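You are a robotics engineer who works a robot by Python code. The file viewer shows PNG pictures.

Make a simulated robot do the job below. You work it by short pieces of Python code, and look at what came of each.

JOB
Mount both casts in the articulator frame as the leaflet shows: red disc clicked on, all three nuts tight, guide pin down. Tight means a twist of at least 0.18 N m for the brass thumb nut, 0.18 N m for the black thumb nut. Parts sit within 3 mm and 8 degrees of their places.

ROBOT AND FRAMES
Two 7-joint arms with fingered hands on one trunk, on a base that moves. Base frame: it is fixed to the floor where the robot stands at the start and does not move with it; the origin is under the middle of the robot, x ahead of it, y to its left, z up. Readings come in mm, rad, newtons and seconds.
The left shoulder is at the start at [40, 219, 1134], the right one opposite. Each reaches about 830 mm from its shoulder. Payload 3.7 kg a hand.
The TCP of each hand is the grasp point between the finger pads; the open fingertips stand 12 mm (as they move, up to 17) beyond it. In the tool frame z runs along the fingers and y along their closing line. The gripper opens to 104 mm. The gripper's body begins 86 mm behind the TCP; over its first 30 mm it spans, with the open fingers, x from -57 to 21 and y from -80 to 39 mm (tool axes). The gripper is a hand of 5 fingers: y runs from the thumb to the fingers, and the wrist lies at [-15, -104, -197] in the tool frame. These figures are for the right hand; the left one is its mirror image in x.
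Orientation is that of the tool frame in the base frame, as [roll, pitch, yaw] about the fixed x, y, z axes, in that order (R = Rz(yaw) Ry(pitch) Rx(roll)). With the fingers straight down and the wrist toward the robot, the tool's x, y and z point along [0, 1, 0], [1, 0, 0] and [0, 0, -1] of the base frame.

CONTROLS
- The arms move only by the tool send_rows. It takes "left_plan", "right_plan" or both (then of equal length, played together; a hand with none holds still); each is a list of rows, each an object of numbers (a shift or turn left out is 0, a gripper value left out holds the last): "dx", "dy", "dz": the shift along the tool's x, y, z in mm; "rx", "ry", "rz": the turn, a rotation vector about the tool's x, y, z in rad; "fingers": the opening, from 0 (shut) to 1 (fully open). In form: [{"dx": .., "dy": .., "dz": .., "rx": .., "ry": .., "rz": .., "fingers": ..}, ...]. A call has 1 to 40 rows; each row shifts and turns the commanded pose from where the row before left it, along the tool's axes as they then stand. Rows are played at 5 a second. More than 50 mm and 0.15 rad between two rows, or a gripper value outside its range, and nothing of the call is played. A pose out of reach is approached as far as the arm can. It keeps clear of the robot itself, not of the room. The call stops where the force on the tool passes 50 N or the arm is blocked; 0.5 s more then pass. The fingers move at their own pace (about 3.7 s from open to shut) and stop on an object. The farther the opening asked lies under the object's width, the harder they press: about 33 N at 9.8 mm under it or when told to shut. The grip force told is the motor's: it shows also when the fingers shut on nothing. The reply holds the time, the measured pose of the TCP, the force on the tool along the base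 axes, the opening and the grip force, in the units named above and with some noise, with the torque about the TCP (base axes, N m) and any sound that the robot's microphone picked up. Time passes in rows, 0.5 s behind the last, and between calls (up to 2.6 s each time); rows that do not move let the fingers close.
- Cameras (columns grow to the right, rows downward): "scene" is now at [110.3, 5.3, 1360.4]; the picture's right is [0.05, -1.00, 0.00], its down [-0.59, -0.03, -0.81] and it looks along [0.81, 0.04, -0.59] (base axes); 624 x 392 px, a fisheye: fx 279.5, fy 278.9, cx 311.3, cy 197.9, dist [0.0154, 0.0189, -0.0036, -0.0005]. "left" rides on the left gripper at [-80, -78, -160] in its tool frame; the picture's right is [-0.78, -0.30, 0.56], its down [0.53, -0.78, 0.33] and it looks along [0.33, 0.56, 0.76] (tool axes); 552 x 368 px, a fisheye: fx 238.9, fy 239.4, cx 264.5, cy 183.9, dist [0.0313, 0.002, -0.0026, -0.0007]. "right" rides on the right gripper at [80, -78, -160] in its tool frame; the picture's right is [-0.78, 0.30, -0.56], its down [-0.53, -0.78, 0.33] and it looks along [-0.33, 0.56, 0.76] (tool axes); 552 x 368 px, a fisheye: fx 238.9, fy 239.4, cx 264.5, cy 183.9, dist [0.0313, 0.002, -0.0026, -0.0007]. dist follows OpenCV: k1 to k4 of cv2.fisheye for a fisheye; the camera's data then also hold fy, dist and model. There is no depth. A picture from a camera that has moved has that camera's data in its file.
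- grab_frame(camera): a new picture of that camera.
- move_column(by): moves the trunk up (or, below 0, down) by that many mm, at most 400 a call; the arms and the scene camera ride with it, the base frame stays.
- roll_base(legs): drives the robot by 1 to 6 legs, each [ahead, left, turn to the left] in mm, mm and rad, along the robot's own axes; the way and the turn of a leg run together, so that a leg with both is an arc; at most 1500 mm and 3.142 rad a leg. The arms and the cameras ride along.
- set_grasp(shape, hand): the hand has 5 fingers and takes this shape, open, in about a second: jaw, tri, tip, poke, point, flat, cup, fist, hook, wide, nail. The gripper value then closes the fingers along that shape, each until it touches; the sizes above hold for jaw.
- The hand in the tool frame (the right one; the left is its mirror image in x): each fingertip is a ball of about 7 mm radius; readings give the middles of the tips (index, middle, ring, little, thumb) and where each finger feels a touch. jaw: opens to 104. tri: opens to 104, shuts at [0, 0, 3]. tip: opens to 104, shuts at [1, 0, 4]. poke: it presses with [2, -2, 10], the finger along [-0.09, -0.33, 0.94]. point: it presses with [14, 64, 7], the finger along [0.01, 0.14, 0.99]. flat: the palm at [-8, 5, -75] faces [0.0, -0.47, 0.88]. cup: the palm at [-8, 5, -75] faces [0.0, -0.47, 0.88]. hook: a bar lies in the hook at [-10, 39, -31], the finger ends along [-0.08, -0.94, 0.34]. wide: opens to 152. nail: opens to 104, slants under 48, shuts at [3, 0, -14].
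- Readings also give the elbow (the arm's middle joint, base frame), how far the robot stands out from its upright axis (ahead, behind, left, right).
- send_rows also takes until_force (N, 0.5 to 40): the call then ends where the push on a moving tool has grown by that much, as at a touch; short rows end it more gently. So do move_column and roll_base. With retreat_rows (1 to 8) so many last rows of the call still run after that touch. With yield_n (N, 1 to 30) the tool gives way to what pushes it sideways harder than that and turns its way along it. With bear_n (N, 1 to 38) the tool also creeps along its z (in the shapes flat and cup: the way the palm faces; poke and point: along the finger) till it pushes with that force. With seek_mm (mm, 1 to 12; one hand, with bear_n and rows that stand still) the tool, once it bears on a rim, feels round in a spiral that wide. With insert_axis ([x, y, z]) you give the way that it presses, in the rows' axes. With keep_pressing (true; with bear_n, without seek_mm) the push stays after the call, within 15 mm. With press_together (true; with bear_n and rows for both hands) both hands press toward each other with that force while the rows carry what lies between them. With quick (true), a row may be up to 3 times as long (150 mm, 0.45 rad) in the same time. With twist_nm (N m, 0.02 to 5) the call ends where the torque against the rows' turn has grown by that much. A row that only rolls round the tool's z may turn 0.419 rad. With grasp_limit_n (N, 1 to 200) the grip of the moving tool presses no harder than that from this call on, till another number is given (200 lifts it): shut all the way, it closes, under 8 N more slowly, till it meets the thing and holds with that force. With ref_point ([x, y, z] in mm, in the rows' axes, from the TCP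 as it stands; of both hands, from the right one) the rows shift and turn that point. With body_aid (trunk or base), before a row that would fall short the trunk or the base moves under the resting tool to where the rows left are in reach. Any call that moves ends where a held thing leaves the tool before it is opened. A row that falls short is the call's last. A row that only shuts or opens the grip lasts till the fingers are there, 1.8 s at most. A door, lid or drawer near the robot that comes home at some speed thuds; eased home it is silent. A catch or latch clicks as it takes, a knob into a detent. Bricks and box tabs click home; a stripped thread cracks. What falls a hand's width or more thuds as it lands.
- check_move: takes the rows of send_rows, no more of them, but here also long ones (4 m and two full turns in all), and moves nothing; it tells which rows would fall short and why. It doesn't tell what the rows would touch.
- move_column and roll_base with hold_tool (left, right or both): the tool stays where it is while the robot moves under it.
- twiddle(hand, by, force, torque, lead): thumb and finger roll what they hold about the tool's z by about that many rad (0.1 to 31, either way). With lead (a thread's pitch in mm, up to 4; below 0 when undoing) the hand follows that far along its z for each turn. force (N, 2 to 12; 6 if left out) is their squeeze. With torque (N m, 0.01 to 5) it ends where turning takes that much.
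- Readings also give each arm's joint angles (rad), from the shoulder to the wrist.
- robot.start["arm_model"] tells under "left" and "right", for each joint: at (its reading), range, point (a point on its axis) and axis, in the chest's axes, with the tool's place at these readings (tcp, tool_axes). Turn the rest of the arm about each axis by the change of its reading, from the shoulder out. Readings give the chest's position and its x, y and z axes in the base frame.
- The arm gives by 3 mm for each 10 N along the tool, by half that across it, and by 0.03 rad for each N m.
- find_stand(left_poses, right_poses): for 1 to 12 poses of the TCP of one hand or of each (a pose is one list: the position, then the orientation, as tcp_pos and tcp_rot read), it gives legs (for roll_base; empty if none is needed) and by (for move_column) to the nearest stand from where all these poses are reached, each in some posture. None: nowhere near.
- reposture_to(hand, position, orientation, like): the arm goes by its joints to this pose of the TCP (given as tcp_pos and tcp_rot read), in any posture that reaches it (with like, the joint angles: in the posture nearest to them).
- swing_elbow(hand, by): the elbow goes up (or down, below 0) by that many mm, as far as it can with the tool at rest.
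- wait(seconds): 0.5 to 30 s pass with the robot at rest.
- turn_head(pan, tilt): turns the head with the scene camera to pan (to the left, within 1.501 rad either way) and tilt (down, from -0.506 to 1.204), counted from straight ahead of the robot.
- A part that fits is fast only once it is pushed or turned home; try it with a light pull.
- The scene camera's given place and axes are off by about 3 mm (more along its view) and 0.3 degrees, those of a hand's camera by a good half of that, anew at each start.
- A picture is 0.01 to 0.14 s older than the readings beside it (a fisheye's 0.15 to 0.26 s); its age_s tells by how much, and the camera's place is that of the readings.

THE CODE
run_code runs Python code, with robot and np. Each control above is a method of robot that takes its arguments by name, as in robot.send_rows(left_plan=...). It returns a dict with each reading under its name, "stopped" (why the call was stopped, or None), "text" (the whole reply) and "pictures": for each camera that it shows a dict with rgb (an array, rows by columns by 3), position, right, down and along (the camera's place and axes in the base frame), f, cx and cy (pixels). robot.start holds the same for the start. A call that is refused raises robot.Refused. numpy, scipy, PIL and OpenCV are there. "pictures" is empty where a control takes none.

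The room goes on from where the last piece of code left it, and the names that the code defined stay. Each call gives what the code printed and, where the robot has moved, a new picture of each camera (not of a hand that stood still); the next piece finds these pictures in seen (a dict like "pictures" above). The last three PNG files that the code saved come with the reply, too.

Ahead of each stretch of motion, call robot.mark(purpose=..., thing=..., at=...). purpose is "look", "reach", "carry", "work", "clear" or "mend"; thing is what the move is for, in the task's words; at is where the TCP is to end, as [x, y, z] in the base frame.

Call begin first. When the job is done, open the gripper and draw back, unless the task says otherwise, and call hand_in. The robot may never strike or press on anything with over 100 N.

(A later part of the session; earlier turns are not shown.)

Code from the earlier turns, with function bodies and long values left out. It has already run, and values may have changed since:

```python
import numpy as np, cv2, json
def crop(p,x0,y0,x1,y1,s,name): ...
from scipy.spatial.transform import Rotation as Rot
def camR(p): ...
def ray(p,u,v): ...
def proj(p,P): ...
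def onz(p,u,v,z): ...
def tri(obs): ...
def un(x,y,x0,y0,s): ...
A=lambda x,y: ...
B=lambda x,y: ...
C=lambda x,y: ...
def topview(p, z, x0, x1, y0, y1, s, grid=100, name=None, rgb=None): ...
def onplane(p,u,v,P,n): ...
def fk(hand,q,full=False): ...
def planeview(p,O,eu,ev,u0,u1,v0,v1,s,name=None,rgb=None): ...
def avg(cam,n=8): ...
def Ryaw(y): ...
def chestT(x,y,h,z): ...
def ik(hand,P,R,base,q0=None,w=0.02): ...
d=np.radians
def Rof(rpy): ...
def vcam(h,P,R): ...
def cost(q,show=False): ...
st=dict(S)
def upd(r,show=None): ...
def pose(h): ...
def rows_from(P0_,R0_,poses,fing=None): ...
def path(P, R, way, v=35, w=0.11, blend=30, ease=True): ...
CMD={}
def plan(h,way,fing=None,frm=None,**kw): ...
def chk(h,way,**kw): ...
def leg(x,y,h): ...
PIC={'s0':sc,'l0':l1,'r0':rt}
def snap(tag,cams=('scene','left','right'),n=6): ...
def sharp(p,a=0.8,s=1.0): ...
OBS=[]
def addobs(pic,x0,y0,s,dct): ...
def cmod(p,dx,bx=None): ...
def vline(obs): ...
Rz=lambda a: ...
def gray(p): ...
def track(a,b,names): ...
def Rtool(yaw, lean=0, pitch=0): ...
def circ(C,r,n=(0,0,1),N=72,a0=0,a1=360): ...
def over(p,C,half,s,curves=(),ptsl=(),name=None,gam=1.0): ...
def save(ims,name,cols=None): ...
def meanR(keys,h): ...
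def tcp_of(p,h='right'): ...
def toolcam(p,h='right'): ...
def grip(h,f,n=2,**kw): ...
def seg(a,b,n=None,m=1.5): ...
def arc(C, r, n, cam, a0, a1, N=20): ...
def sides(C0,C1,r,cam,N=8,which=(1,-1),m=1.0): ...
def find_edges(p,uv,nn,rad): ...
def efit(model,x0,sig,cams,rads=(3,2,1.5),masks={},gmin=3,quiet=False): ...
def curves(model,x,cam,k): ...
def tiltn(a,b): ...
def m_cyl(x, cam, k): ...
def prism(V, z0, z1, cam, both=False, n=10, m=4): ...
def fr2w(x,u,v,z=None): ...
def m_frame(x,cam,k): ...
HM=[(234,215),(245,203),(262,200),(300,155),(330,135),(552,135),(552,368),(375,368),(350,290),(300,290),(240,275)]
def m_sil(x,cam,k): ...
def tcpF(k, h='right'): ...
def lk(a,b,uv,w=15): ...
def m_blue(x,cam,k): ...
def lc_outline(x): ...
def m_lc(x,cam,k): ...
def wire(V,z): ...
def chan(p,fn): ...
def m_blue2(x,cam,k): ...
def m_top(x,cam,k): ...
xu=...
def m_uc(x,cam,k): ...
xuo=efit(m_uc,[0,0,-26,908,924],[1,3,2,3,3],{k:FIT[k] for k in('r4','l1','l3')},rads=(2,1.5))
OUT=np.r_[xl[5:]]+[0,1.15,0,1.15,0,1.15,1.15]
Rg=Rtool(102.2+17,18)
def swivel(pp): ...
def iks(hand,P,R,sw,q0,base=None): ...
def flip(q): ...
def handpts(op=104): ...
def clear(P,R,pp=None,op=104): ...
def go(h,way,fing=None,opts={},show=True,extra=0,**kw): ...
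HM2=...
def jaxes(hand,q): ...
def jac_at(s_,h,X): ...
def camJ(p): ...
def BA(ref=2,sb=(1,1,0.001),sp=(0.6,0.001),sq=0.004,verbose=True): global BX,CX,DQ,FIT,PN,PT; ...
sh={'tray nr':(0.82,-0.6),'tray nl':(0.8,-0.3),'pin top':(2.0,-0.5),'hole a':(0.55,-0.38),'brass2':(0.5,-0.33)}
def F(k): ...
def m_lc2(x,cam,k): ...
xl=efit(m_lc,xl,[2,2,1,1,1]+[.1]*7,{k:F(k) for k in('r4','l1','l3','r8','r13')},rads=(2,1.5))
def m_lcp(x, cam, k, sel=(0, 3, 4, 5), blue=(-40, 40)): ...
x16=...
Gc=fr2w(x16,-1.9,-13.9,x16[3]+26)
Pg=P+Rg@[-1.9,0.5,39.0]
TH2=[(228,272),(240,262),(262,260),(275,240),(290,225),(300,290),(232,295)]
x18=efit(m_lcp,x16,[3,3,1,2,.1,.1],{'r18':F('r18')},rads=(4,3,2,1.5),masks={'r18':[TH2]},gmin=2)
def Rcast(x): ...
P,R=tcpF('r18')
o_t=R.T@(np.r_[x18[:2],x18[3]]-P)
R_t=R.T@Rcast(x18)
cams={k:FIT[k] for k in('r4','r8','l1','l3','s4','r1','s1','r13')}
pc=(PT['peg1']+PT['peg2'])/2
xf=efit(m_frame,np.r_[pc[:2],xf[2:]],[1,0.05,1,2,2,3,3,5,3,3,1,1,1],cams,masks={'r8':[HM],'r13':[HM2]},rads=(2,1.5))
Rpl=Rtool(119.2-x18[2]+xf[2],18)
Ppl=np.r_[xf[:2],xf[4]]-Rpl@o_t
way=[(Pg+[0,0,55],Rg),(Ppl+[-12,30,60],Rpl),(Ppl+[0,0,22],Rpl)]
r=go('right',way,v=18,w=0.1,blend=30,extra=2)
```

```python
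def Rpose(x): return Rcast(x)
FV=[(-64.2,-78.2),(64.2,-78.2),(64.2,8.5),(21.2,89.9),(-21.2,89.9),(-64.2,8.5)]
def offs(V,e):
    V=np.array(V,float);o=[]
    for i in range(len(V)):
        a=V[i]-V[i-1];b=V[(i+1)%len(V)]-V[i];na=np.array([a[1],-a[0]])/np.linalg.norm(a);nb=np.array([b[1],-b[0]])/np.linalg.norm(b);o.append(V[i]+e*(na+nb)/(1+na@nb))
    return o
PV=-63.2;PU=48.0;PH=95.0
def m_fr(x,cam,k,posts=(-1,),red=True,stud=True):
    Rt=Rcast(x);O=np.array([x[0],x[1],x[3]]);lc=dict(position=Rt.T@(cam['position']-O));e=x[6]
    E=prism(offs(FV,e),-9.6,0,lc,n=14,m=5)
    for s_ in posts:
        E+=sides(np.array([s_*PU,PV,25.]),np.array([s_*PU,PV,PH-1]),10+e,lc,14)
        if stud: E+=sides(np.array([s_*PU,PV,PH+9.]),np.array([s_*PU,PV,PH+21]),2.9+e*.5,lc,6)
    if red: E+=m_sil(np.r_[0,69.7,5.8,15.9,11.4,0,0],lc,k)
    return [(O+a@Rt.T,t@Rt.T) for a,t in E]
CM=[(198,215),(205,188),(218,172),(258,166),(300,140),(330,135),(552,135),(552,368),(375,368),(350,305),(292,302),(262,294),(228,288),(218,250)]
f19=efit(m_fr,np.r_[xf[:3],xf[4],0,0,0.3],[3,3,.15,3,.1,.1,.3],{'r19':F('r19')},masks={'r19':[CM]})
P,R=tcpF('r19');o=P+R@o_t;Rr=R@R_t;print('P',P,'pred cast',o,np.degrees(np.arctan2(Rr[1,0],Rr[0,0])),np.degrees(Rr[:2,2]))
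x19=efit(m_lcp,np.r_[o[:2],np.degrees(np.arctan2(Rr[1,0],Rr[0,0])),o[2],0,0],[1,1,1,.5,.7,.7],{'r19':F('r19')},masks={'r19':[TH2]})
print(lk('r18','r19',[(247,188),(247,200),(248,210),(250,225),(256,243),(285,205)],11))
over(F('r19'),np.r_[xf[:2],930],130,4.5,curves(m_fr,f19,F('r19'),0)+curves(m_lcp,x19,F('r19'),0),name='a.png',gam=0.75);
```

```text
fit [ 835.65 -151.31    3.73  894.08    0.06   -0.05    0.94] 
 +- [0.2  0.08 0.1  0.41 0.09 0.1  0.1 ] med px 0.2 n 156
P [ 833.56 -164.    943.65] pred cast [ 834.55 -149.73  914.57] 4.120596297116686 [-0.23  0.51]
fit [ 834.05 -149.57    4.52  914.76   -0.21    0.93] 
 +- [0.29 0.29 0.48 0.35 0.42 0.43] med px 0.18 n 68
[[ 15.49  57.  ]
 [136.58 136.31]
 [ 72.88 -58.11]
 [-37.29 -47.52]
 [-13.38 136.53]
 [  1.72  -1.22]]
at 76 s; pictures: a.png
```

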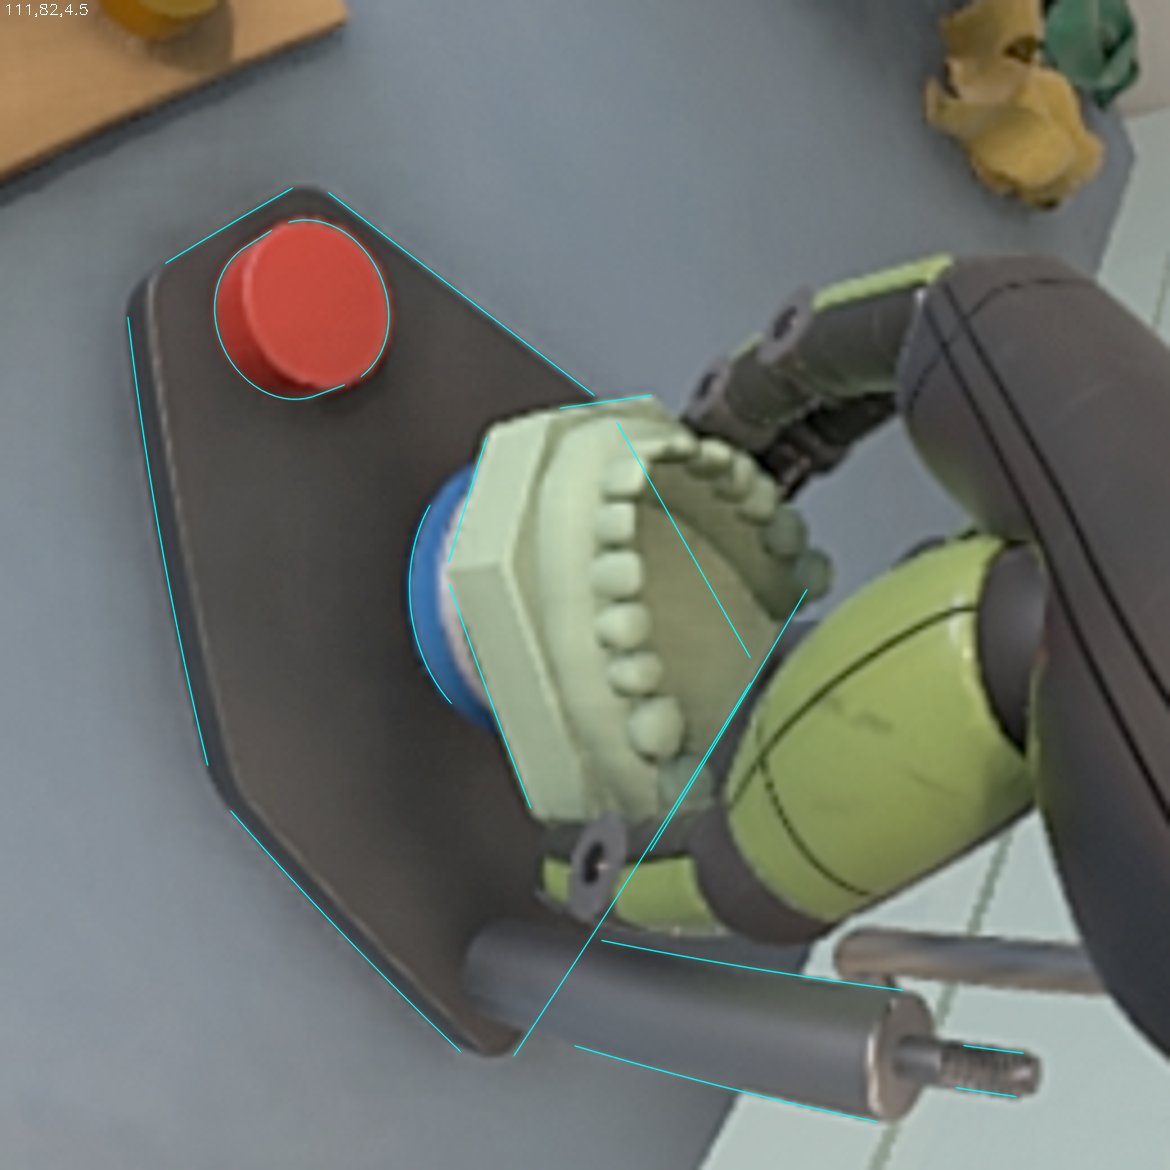

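```python
def corr(h,Pnow,piv,shift,rotdeg):
    # new commanded pose: turn about piv (seen frame), then shift
    Pc,Rc_=CMD[h];dR=Rot.from_rotvec(np.radians(rotdeg)).as_matrix()
    return Pc+(dR-np.eye(3))@(Pnow-piv)+shift,dR@Rc_
Pc,Rc2=corr('right',P,np.r_[x19[:2],x19[3]],np.array([1.3,-1.5,0]),[0.7,0,-0.5])
r=go('right',[(Pc-[0,0,8],Rc2),(Pc-[0,0,24],Rc2)],v=2,blend=2,opts=dict(until_force=5),extra=2)
snap('20',('right',))
f20=efit(m_fr,f19,[3,3,1,3,.1,.1,.3],{'r20':F('r20')},masks={'r20':[CM]})
P,R=tcpF('r20');o=P+R@o_t;print(P,o)
x20=efit(m_lcp,np.r_[o[:2],4,o[2],0,0],[1,1,1,.5,2,2],{'r20':F('r20')},masks={'r20':[TH2]})
over(F('r20'),np.r_[xf[:2],930],130,4.5,curves(m_fr,f20,F('r20'),0)+curves(m_lcp,x20,F('r20'),0),name='a.png',gam=0.75);
```

```text
time: 79.5
right_tcp_pos: [834.8, -165.0, 923.3]
right_tcp_rot: [3.14, 0.301, 1.933]
right_wrist_force: [-0.4, 0.3, 0.9]
right_torque: [-0.02, 0.03, 0.01]
right_opening: 64.7
right_grasp_force: 28.1
right_shape: tri
right_fingertips: [[9.0, 40.4, 3.8], [-7.7, 41.3, 3.8], [-25.3, -4.7, -65.2], [-36.8, -5.9, -69.2], [0.6, -42.7, 2.0]]
right_touch: [[8.7, 36.5, 3.8], [-10.1, 37.6, 3.5], -, -, [0.9, -37.9, 3.1]]
right_joint angles: [1.456, 0.763, -1.634, 1.424, 0.972, -0.899, 0.417]
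right_elbow: [478.5, -322.6, 1164.6]
right joints allow a turn about the tool's z of: [2.094, -1.222]
robot x, y, heading: [204.3, 106.8, -0.013]
chest position: [204.8, 107.4, 1192.7]
stopped in row 16 (right hand): the force on the tool changed by as much as was asked; the commanded pose now lies on the row's line, as far along as the tool got
15 rows; err [-0.08  1.18  3.13] [0.04 0.19 0.28] stopped: stopped in row 16 (right hand): the force on the tool changed by as much as was asked; the commanded pose now lies on the row's line, as far along as the tool got
fit [ 835.7  -150.87    3.62  893.51    0.1    -0.09    0.99] 
 +- [0.18 0.07 0.12 0.38 0.09 0.1  0.09] med px 0.2 n 148
[ 835.27 -165.1   923.85] [ 836.27 -150.4   894.98]
fit [ 836.13 -151.01    4.29  895.05   -0.64    0.98] 
 +- [0.31 0.35 0.53 0.37 0.54 0.58] med px 0.15 n 69
at 80 s; pictures: scene, right, a.png
```

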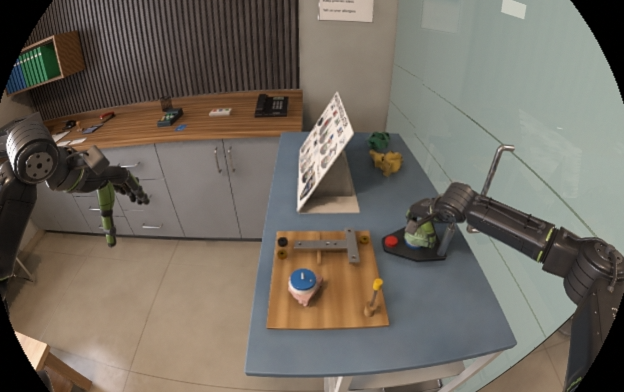

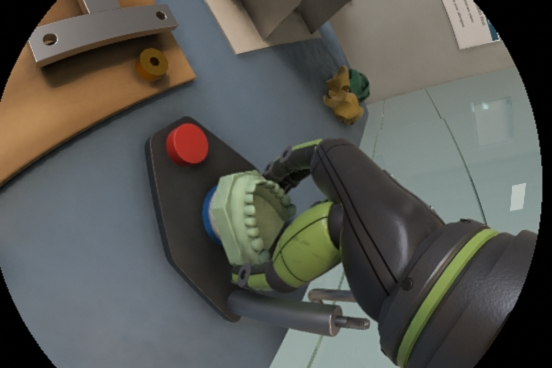

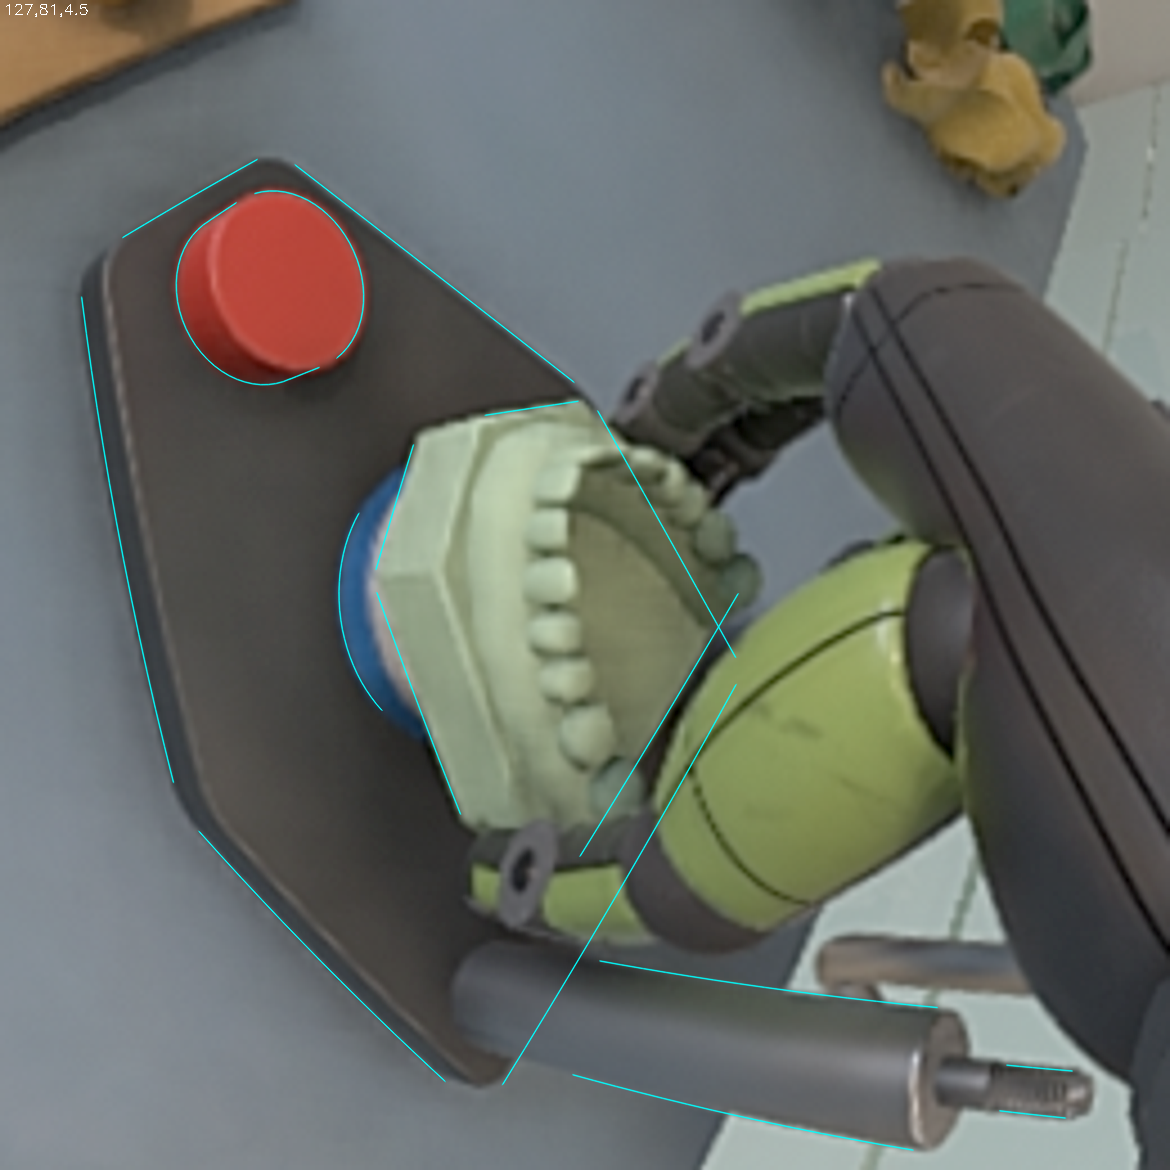

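```python
robot.mark(purpose='work',thing='green lower cast',at=[835,-165,922])
CMD['right']=(np.r_[Pc[:2],922.3],Rc2)
r=go('right',[(np.r_[Pc[:2],918],Rc2)],v=1,ease=False,opts=dict(until_force=9),extra=2)
snap('21',('right',))
f21=efit(m_fr,f20,[3,3,1,3,.1,.1,.3],{'r21':F('r21')},masks={'r21':[CM]})
x21=efit(m_lcp,x20,[1,1,1,1,2,2],{'r21':F('r21')},masks={'r21':[TH2]})
xu=efit(m_top,xu,[2,2,2,1,.3,.3,1],{k:F(k) for k in('r6','r4','l1','l3','l4','s4','s1','r13')},rads=(2,1.5))
xuo=efit(m_uc,np.r_[0,0,xuo[2:]],[.3,.3,2,3,3],{k:FIT[k] for k in('r4','l1','l3')},rads=(2,1.5))
for n in('stud top','ucpin','sh1','sh2','post1','post2'): print(n,PT[n])
```

```text
time: 81.2
right_tcp_pos: [834.9, -164.5, 922.8]
right_tcp_rot: [3.135, 0.302, 1.928]
right_wrist_force: [-1.9, -1.6, 6.5]
right_mean force: [-1.3, -2.02, 6.58]
right_torque: [-0.01, 0.07, 0.0]
right_opening: 64.6
right_grasp_force: 28.2
right_shape: tri
right_fingertips: [[9.0, 40.4, 3.8], [-8.5, 41.1, 4.0], [-25.3, -4.7, -65.2], [-36.8, -5.9, -69.2], [-1.6, -42.1, 2.8]]
right_touch: [[8.3, 36.0, 4.3], [-9.4, 37.7, 3.9], -, -, [-0.4, -37.4, 2.3]]
right_joint angles: [1.452, 0.757, -1.632, 1.419, 0.965, -0.897, 0.421]
right_elbow: [478.9, -318.8, 1162.5]
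right joints allow a turn about the tool's z of: [2.094, -1.222]
robot x, y, heading: [204.3, 106.7, -0.013]
chest position: [204.3, 107.5, 1194.1]
5 rows; err [0.02 1.68 4.8 ] [ 0.08 -0.09  0.08] stopped: None
fit [ 835.69 -150.6     3.69  894.55    0.11   -0.13    1.04] 
 +- [0.19 0.07 0.12 0.38 0.09 0.1  0.09] med px 0.19 n 149
fit [ 836.32 -150.88    4.18  895.54   -0.43    1.08] 
 +- [0.38 0.4  0.54 0.53 0.54 0.61] med px 0.11 n 65
fit [675.02 143.98 937.2   27.64  -0.31  -0.16   7.33] 
 +- [0.07 0.06 0.15 0.07 0.24 0.21 0.28] med px 0.13 n 480
fit [ -0.6    0.14 -26.68 902.05 920.85] 
 +- [0.12 0.12 0.34 1.16 0.52] med px 0.22 n 208
stud top [675.01 144.19 957.31]
ucpin [665.78 126.21 943.58]
sh1 [ 790.48 -215.54  989.16]
sh2 [ 885.32 -208.41  989.61]
post1 [ 790.5  -215.   1010.52]
post2 [ 885.21 -208.36 1010.5 ]
at 81 s; pictures: scene
```

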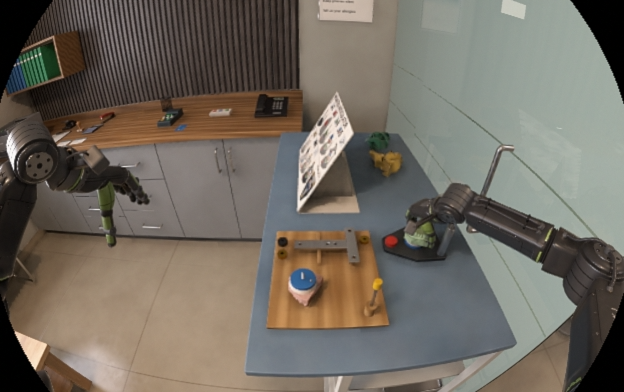

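```python
robot.mark(purpose='clear',thing='green lower cast',at=[826,-135,1005])
rows,end=plan('right',[(np.r_[Pc[:2],923],Rc2)],v=2.6,ease=False)
r=upd(robot.send_rows(right_plan=rows+[{'fingers':0.79}]),'right');CMD['right']=end
UC=np.array([675.0,144.0,-26.9]); Ru=Rtool(-3); Pu=np.r_[UC[:2],933.0]-Ru@[0.3,-0.5,3.6]
assert st['right_opening']>78
r=go('right',[(end[0]+Rc2@[0,0,-50],Rc2)],v=15,extra=1,show=False)
snap('22',('right',))
robot.mark(purpose='reach',thing='pink upper cast',at=[float(x) for x in Pu])
way=[(end[0]+Rc2@[10,0,-95],Rc2),(Pu+[0,0,85],Ru),(Pu+[0,0,42],Ru)]
print([min(v for k,v in clear(P,R,None,80).items()) for P,R in path(*CMD['right'],way)])
r=go('right',way,fing=0.64,v=30,extra=2)
snap('23',('right',))
f22=efit(m_fr,f20,[3,3,.3,3,.1,.1,.3],{'r22':F('r22')},masks={'r22':[HM2,[(175,185),(262,185),(262,270),(195,270)]]})
x22=efit(m_lcp,np.r_[f22[:4],0,0],[1,1,2,1,.1,.1],{'r22':F('r22')},masks={'r22':[HM2]})
u23=efit(m_top,xu,[3,3,1,.1,.1,.1,.3],{'r23':F('r23')})
save([over(F('r22'),np.r_[xf[:2],930],110,3.5,curves(m_fr,f22,F('r22'),0)+curves(m_lcp,x22,F('r22'),0),gam=0.75),over(F('r23'),Pu,70,5.5,curves(m_top,u23,F('r23'),0))],'a.png')
print(tcpF('r23')[0],CMD['right'][0])
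```

```text
time: 82.8
right_tcp_pos: [835.4, -165.4, 923.2]
right_tcp_rot: [3.138, 0.299, 1.934]
right_wrist_force: [-0.3, 0.3, -0.6]
right_torque: [-0.02, 0.01, -0.02]
right_opening: 82.0
right_grasp_force: 0.1
right_shape: tri
right_fingertips: [[9.4, 48.0, 4.4], [-8.5, 47.6, 4.1], [-24.8, -6.2, -59.1], [-36.5, -8.0, -63.9], [0.6, -49.6, 3.2]]
right_joint angles: [1.454, 0.761, -1.63, 1.424, 0.969, -0.901, 0.419]
right_elbow: [478.6, -320.9, 1162.3]
right joints allow a turn about the tool's z of: [2.094, -1.222]
robot x, y, heading: [204.3, 106.8, -0.013]
chest position: [205.1, 108.5, 1191.4]
6 rows; err [-0.67  1.79 -0.23] [0.17 0.   0.24] stopped: None
[33, 46, 75, 100, 107, 81, 61, 53, 61, 60, 55, 47, 31, 22]
time: 88.0
right_tcp_pos: [674.9, 143.6, 981.3]
right_tcp_rot: [3.14, 0.005, 1.523]
right_wrist_force: [0.1, -0.1, 0.1]
right_mean force: [0.38, 0.61, -0.24]
right_torque: [0.03, 0.01, 0.0]
right_opening: 66.0
right_grasp_force: 0.1
right_shape: tri
right_fingertips: [[9.5, 40.2, 4.0], [-9.0, 39.8, 4.0], [-24.4, -7.1, -55.2], [-36.4, -7.9, -62.5], [-0.4, -40.8, 2.2]]
right_joint angles: [1.532, 0.197, -1.569, 1.803, 0.885, -1.616, 1.623]
right_elbow: [554.6, -160.5, 1178.9]
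right joints allow a turn about the tool's z of: [1.92, -3.142]
robot x, y, heading: [204.3, 106.7, -0.013]
chest position: [204.0, 108.7, 1191.3]
16 rows; err [-0.58 -0.07  2.7 ] [-0.29 -0.08  0.26] stopped: None
fit [ 836.69 -149.18    3.58  894.18    0.13   -0.11    1.  ] 
 +- [0.21 0.09 0.11 0.48 0.09 0.09 0.09] med px 0.2 n 160
fit [ 836.69 -148.47    3.44  896.38    0.      0.04] 
 +- [0.31 0.21 0.44 0.52 0.1  0.1 ] med px 0.13 n 72
fit [676.69 144.63 937.1   27.63  -0.31  -0.16   7.28] 
 +- [0.28 0.3  0.67 0.08 0.1  0.1  0.28] med px 0.08 n 60
[675.88 143.99 979.92] [675.48 143.67 978.6 ]
at 88 s; pictures: scene, right, a.png
```

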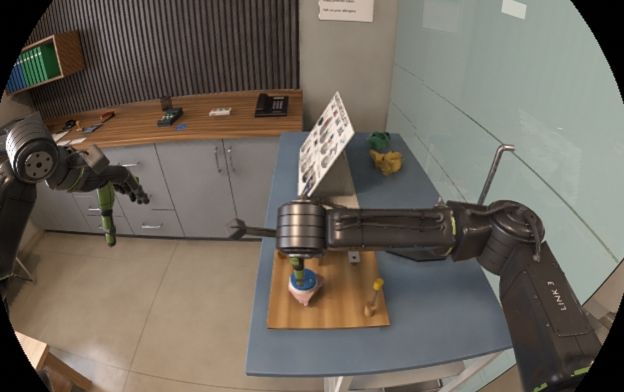

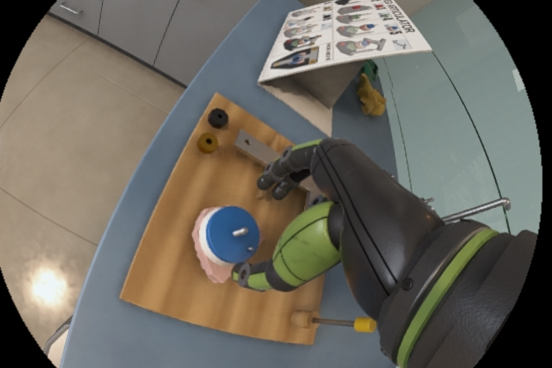

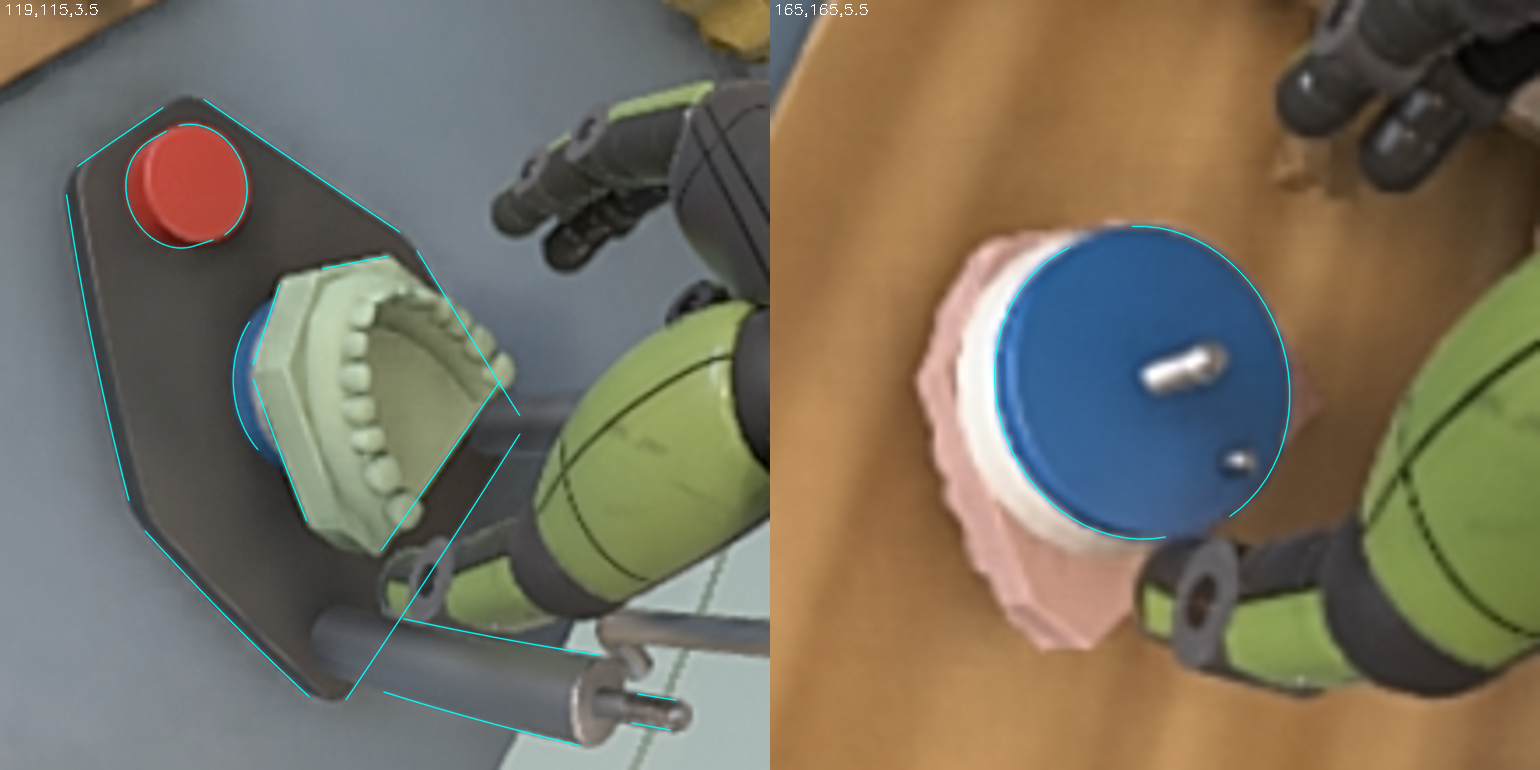

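```python
P,R=tcpF('r23'); CMD['right']=(P,Ru)
Pu=np.r_[u23[:2],u23[2]-4.3]-Ru@[0.1,0.2,3.6]
r=go('right',[(Pu,Ru)],v=8,opts=dict(until_force=4),extra=2)
if r['stopped'] is None:
    snap('24',('right',))
    r=grip('right',0.3,n=4,grasp_limit_n=28)
    snap('25',('right',))
    save([over(F(k),Pu,70,5.5,curves(m_top,u23,F(k),0)) for k in('r24','r25')],'a.png')
```

```text
time: 90.5
right_tcp_pos: [676.1, 145.3, 937.6]
right_tcp_rot: [-3.141, 0.005, 1.523]
right_wrist_force: [-0.6, 0.2, 0.1]
right_mean force: [0.18, -0.06, -0.25]
right_torque: [0.02, 0.01, -0.02]
right_opening: 66.0
right_grasp_force: 0.1
right_shape: tri
right_fingertips: [[9.5, 40.2, 4.0], [-9.0, 39.8, 4.0], [-24.4, -7.1, -55.2], [-36.4, -7.9, -62.5], [-0.4, -40.8, 2.2]]
right_joint angles: [1.452, 0.19, -1.627, 1.78, 0.792, -1.566, 1.648]
right_elbow: [549.4, -159.0, 1152.2]
right joints allow a turn about the tool's z of: [1.92, -3.316]
robot x, y, heading: [204.3, 106.7, -0.013]
chest position: [204.0, 108.6, 1191.3]
8 rows; err [-0.39  0.76  1.2 ] [-0.28  0.05  0.26] stopped: None
time: 92.5
right_tcp_pos: [675.8, 145.4, 937.9]
right_tcp_rot: [-3.141, 0.005, 1.523]
right_wrist_force: [-0.8, 0.9, -1.0]
right_mean force: [-0.46, 0.36, 0.27]
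right_torque: [0.02, 0.04, -0.01]
right_opening: 41.5
right_grasp_force: 27.7
right_shape: tri
right_fingertips: [[8.8, 30.2, 4.2], [-9.8, 31.0, 3.5], [-24.8, -6.2, -64.3], [-36.0, -5.9, -69.7], [-0.2, -32.6, 2.3]]
right_touch: [[8.1, 26.1, 3.6], [-8.9, 26.9, 4.0], -, -, [1.5, -26.9, 2.7]]
right_joint angles: [1.452, 0.19, -1.627, 1.78, 0.794, -1.566, 1.648]
right_elbow: [549.4, -159.0, 1152.2]
right joints allow a turn about the tool's z of: [1.92, -3.316]
robot x, y, heading: [204.3, 106.8, -0.013]
chest position: [203.8, 108.7, 1191.3]
at 93 s; pictures: scene, right, a.png
```

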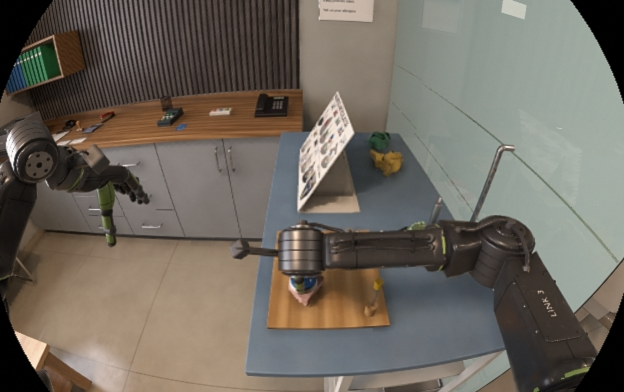

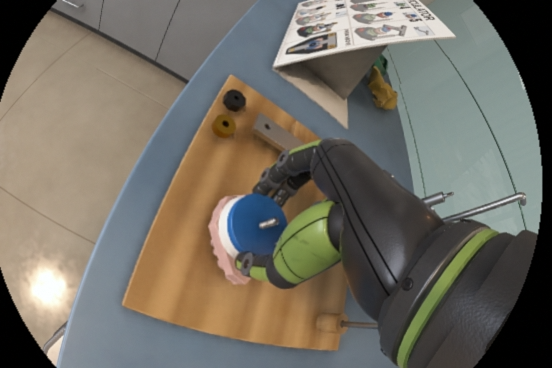

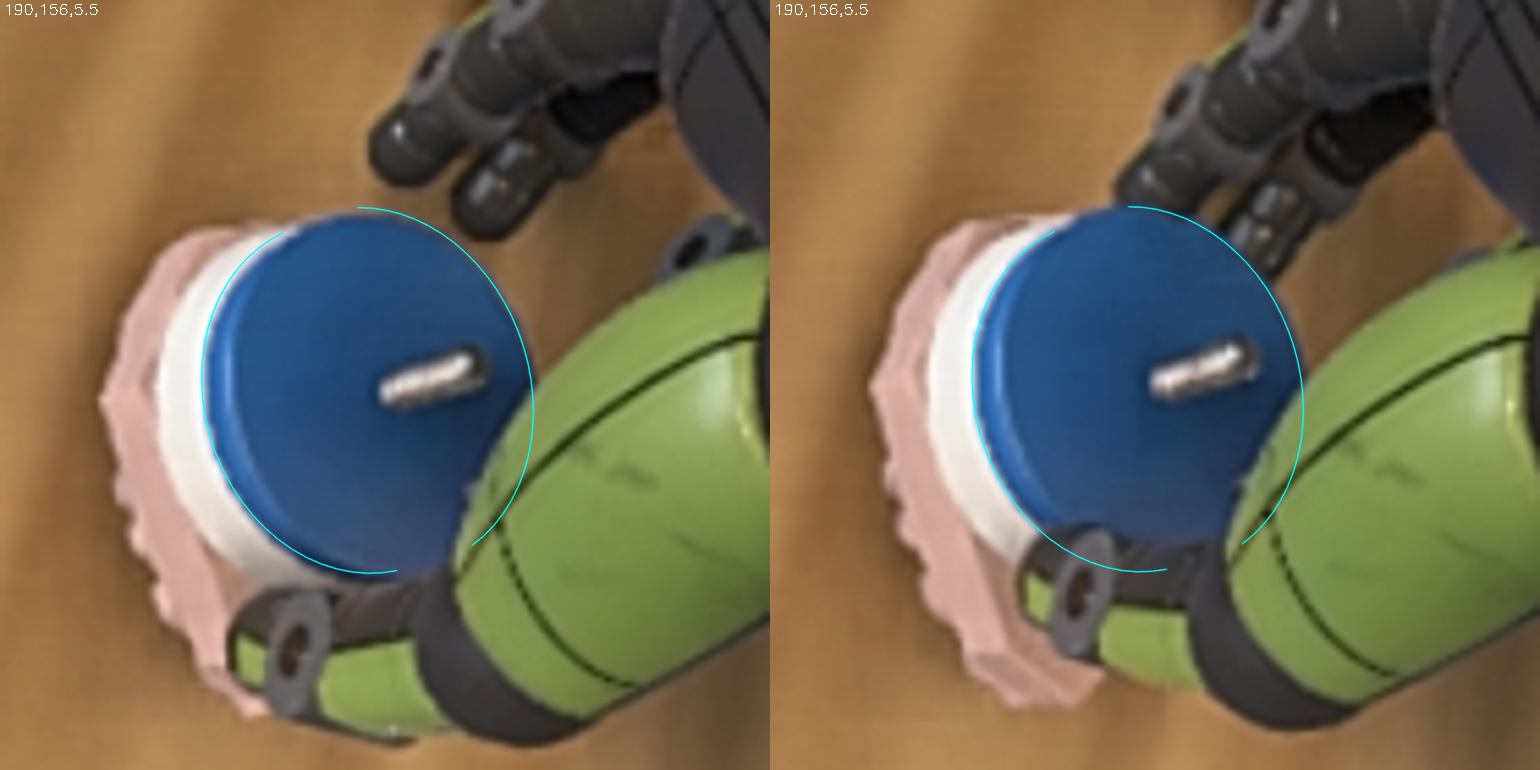

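```python
c23=F('r23');un23=lambda x,y:un(x-770,y,165,165,5.5)
sp_=onz(c23,*un23(1243,461),u23[2]+6.0);print('pin from r23',sp_-u23[:3],np.degrees(np.arctan2(*(sp_-u23[:3])[[1,0]]))+90)
TH24=[(228,272),(236,261),(262,261),(270,256),(275,238),(290,218),(300,290),(232,295)]
TH25=[(232,262),(238,252),(250,249),(270,252),(275,238),(290,218),(300,290),(236,275)]
def m_up(x,cam,k,learn=None):
    # x,y,yaw,z top,tilts,inflate
    Rt=Rcast(x);O=np.array([x[0],x[1],x[3]]);lc=dict(position=Rt.T@(cam['position']-O));e=x[6];Z=np.array([0,0,1.])
    E=[arc(0*Z,27.6+e,Z,lc,100,260,30),arc(-7.3*Z,27.6+e,Z,lc,-80,80,30),arc(-17.5*Z,x[7],Z,lc,-60,70,24)]
    if learn is not None: E.append(learn)
    return [(O+a@Rt.T,t@Rt.T) for a,t in E]
u24=efit(m_up,np.r_[u23[:2],-26.9,u23[2],0,0,0,30.5],[2,2,.01,.7,.05,.05,.1,1],{'r24':F('r24')},masks={'r24':[TH24]})
poly=np.array([un(x,y,190,156,5.5) for x,y in[(225,228),(190,238),(160,262),(138,298),(122,330),(115,370),(101,398),(108,430),(116,462),(118,495),(130,512),(133,545),(150,570),(155,610),(180,635),(197,665),(210,690)]])
tt=np.linspace(0,len(poly)-1,90);uv=np.stack([np.interp(tt,np.arange(len(poly)),poly[:,i]) for i in(0,1)],1)
for rad in(2,1):
    t=np.gradient(uv,axis=0);t=cv2.GaussianBlur(t,(1,3),0);t/=np.linalg.norm(t,axis=1)[:,None];uv,g=find_edges(PIC['r24'],uv,np.stack([-t[:,1],t[:,0]],1),rad)
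X=(np.array([onz(F('r24'),a,b,u24[3]-35) for a,b in uv])-np.r_[u24[:2],u24[3]])@Rcast(u24);T=np.gradient(X,axis=0);T/=np.linalg.norm(T,axis=1)[:,None];LRN=(X,T)
m_upl=lambda x,cam,k:m_up(x,cam,k,LRN)
u25=efit(m_upl,u24,[2,2,3,.3,.3,.3,.01,.01],{'r25':F('r25')},masks={'r25':[TH25]},rads=(2,1.5,1))
P,R=tcpF('r25'); o_t=R.T@(np.r_[u25[:2],u25[3]]-P); R_t=R.T@Rcast(u25); print(P,o_t)
Rpl=Rtool(-3-u25[2]+3.7); Ppl=np.array([835.5,-150.3,989.5])-Rpl@o_t; print(Ppl,clear(Ppl,Rpl,None,50),clear(Ppl,Rpl,None,66))
robot.mark(purpose='carry',thing='pink upper cast',at=[float(x) for x in Ppl])
way=[(Pu+[0,0,70],Ru),(Ppl+[-8,30,42],Rpl),(Ppl+[0,0,16],Rpl)]
r=go('right',way,v=22,blend=35,extra=2)
snap('26',('right','scene'))
crop((255*(sharp(PIC['r26'])/255.)**0.75).astype(np.uint8),130,130,400,368,5.5,'a.png')
```

```text
pin from r23 [ -8.79 -17.87   6.  ] -26.205382205917317
fit [675.51 144.06 -26.9  937.99  -0.     0.     0.1   30.78] 
 +- [0.25 0.26 0.01 0.51 0.05 0.05 0.08 0.17] med px 0.11 n 60
fit [676.4  144.54 -27.99 938.15  -0.11  -0.01   0.1   30.78] 
 +- [0.14 0.11 0.24 0.24 0.22 0.19 0.01 0.01] med px 0.09 n 146
[675.19 145.58 937.87] [-0.98  1.25 -0.27]
[ 833.93 -150.04  989.23] {'leaflet': 180, 'pin': 186, 'posts': 15, 'glass': 141, 'handle': 161, 'uc': 285, 'zmin': 977} {'leaflet': 174, 'pin': 186, 'posts': 15, 'glass': 141, 'handle': 161, 'uc': 286, 'zmin': 977}
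time: 97.2
right_tcp_pos: [833.8, -149.5, 1005.1]
right_tcp_rot: [3.141, 0.0, 2.07]
right_wrist_force: [0.2, 0.8, -2.0]
right_mean force: [0.13, 0.24, -2.02]
right_torque: [0.01, 0.01, -0.01]
right_opening: 41.1
right_grasp_force: 27.5
right_shape: tri
right_fingertips: [[8.8, 30.2, 4.2], [-8.1, 31.4, 4.5], [-25.2, -3.8, -65.0], [-36.6, -6.3, -69.5], [1.7, -32.0, 2.3]]
right_touch: [[8.3, 26.9, 4.0], [-7.0, 26.9, 4.4], -, -, [1.1, -26.8, 4.0]]
right_joint angles: [1.496, 0.77, -1.4, 1.253, 1.511, -1.019, -0.051]
right_elbow: [480.1, -324.2, 1176.0]
right joints allow a turn about the tool's z of: [2.269, -0.873]
robot x, y, heading: [204.3, 106.7, -0.013]
chest position: [206.6, 106.7, 1192.0]
21 rows; err [-0.13  0.54 -0.13] [ 0.02 -0.03 -0.09] stopped: None
at 97 s; pictures: scene, right, a.png
```

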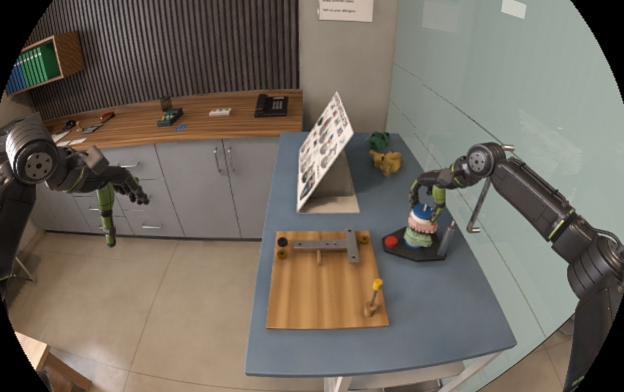

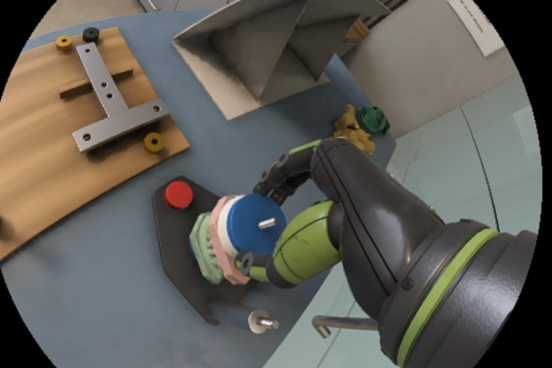

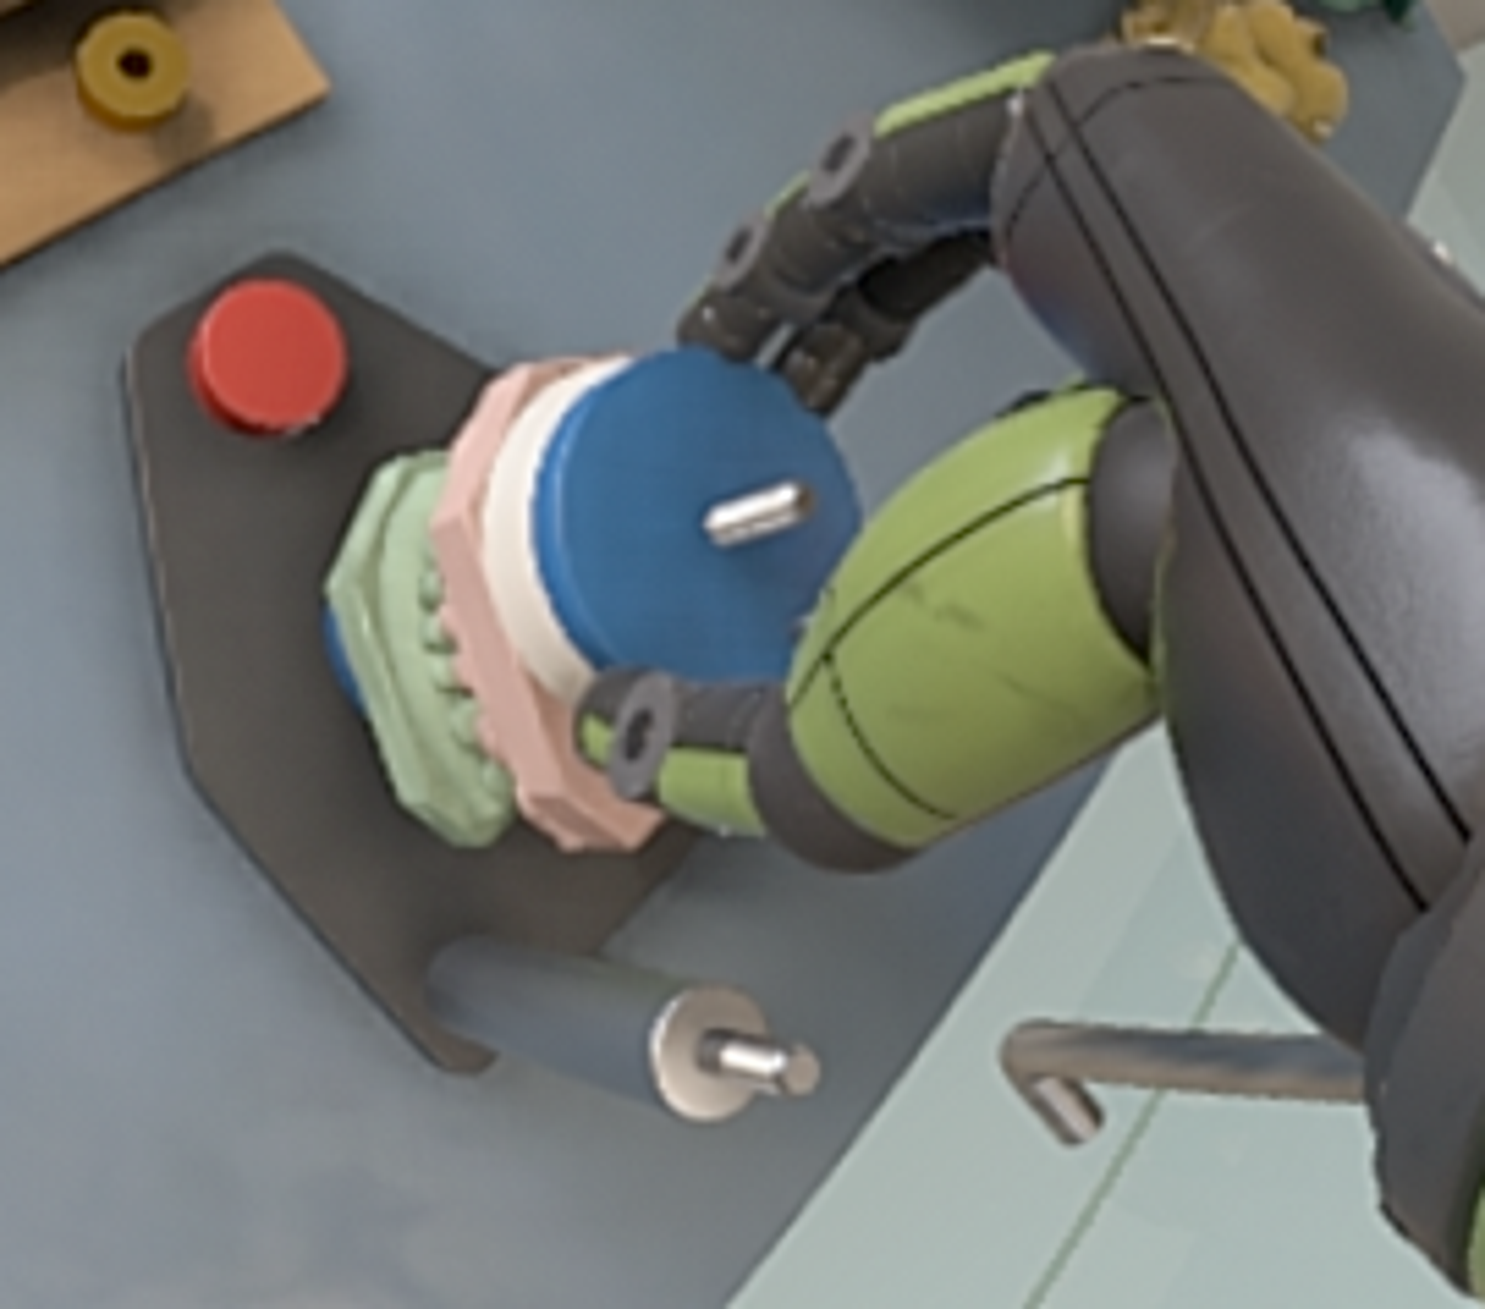

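```python
FS=np.array([65,-78,8.5,21.7,90.7,10,11,95,70,15.9,11.5,3.0])  # hw,vb,vc,fw,vf,thick,post r,post h,red v,red r,red h,stud r
def m_fr2(x,cam,k,fs=None,posts=(-1,),red=True,top=True,stud=True):
    fs=FS if fs is None else fs
    hw,vb,vc,fw,vf,tk,pr,ph,rv,rr,rh,sr=fs;Z=np.array([0,0,1.])
    Rt=Rcast(x);O=np.array([x[0],x[1],x[3]]);lc=dict(position=Rt.T@(cam['position']-O))
    E=prism(np.array([(-hw,vb),(hw,vb),(hw,vc),(fw,vf),(-fw,vf),(-hw,vc)]),-tk,0,lc,n=14,m=6)
    for s_ in posts:
        c_=np.array([s_*48,-62,0.]);E+=sides(c_+30*Z,c_+(ph-1)*Z,pr,lc,12)
        if stud:E+=sides(c_+(ph+10)*Z,c_+(ph+20)*Z,sr,lc,6)
        if top:E+=[arc(c_+ph*Z,pr-.2,Z,lc,100,155,8),arc(c_+ph*Z,pr-.2,Z,lc,205,260,8)]
    if red: E+=m_sil(np.r_[0,rv,6,rr,rh,0,0],lc,k)
    return [(O+a@Rt.T,t@Rt.T) for a,t in E]
def Rcast(x):
    n=tiltn(x[4],x[5]);a=np.array([-n[1],n[0],0]);s_=np.linalg.norm(a);c_,sn=np.cos(d(x[2])),np.sin(d(x[2]))
    return cv2.Rodrigues(a*(np.arcsin(s_)/s_ if s_>1e-9 else 1))[0]@np.array([[c_,-sn,0],[sn,c_,0],[0,0,1]])
M26=[(186,240),(198,210),(222,192),(252,188),(300,140),(330,135),(552,135),(552,368),(375,368),(350,290),(285,292),(250,288),(210,287)]
MK={'r8':[HM],'r13':[HM2],'r19':[CM],'r20':[CM],'r22':[HM2,[(183,225),(197,190),(232,185),(268,220),(232,276),(203,268)]],'r26':[M26],'r4':[],'l3':[],'l1':[],'s4':[]}
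ks=list(MK);OPT={'r8':dict(red=False),'r13':dict(posts=(1,-1))}
for k in('r4','l3','l1','s4'):OPT[k]=dict(red=False,posts=(1,-1),top=False,stud=False)
def m_all(x,cam,k):
    i=ks.index(k);return m_fr2(np.r_[835,-150.2,x[12],894.5,0,0]+x[13+6*i:19+6*i],cam,k,x[:12],**OPT.get(k,{}))
x0=np.r_[FS,3.8,np.zeros(6*len(ks))];sg=np.r_[[1.5]*5,.5,1,1.5,1,.3,.5,.3,.5,np.tile([1.5,1.5,.1,1.5,.1,.1],len(ks))]
xa=efit(m_all,x0,sg,{k:F(k) for k in ks},masks=MK,rads=(3,1.5),quiet=True)
print(xa[:13]);print(xa[13:].reshape(-1,6));FS=xa[:12]
f26=np.r_[835,-150.2,xa[12],894.5,0,0]+xa[13+30:19+30];print(f26)
P,R=tcpF('r26');o=P+R@o_t;Rr=R@R_t;print('P',P,'pred cast',o,np.degrees(np.arctan2(Rr[1,0],Rr[0,0])),np.degrees(Rr[:2,2]))
u26=efit(m_upl,np.r_[o[:2],np.degrees(np.arctan2(Rr[1,0],Rr[0,0])),o[2],np.degrees(Rr[:2,2]),u25[6:]],[1,1,1,.4,1,1,.01,.01],{'r26':F('r26')},masks={'r26':[TH25]},rads=(2,1.5,1))
over(F('r26'),np.r_[xf[:2],950],95,6,curves(m_fr2,f26,F('r26'),0)+curves(m_upl,u26,F('r26'),0)+curves(m_lcp,f26+[0,0,0,1,0,0],F('r26'),0)[2:],name='a.png',gam=0.75);
```

```text
[ 64.38 -78.2    9.14  21.73  90.65  10.89  10.75  95.52  69.47  15.83  11.93   3.78   3.54]
[[-0.53 -0.07  0.01 -0.39 -0.02 -0.03]
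 [-0.32 -0.43 -0.08 -1.1  -0.03 -0.05]
 [ 0.15 -0.89  0.01  0.01  0.   -0.  ]
 [ 0.19 -0.47  0.01 -0.41  0.01 -0.01]
 [ 0.93  1.27  0.02  0.95  0.04 -0.02]
 [-0.59 -1.65 -0.05 -0.56 -0.01  0.02]
 [-0.65  0.43 -0.01 -0.15  0.01  0.01]
 [ 0.15  0.17  0.   -0.22  0.02 -0.03]
 [-0.2   0.49  0.04 -0.89  0.04  0.03]
 [-0.04 -0.49  0.04  0.33  0.01  0.04]]
[ 834.41 -151.85    3.49  893.94   -0.01    0.02]
P [ 833.87 -150.56 1004.85] pred cast [ 835.44 -150.82 1005.12] 3.4025343394142586 [ 0.15 -0.3 ]
fit [ 835.11 -150.5     3.41 1004.95   -0.09   -1.04    0.1    30.78] 
 +- [0.18 0.13 0.27 0.29 0.29 0.29 0.01 0.01] med px 0.16 n 146
at 97 s; pictures: a.png
```

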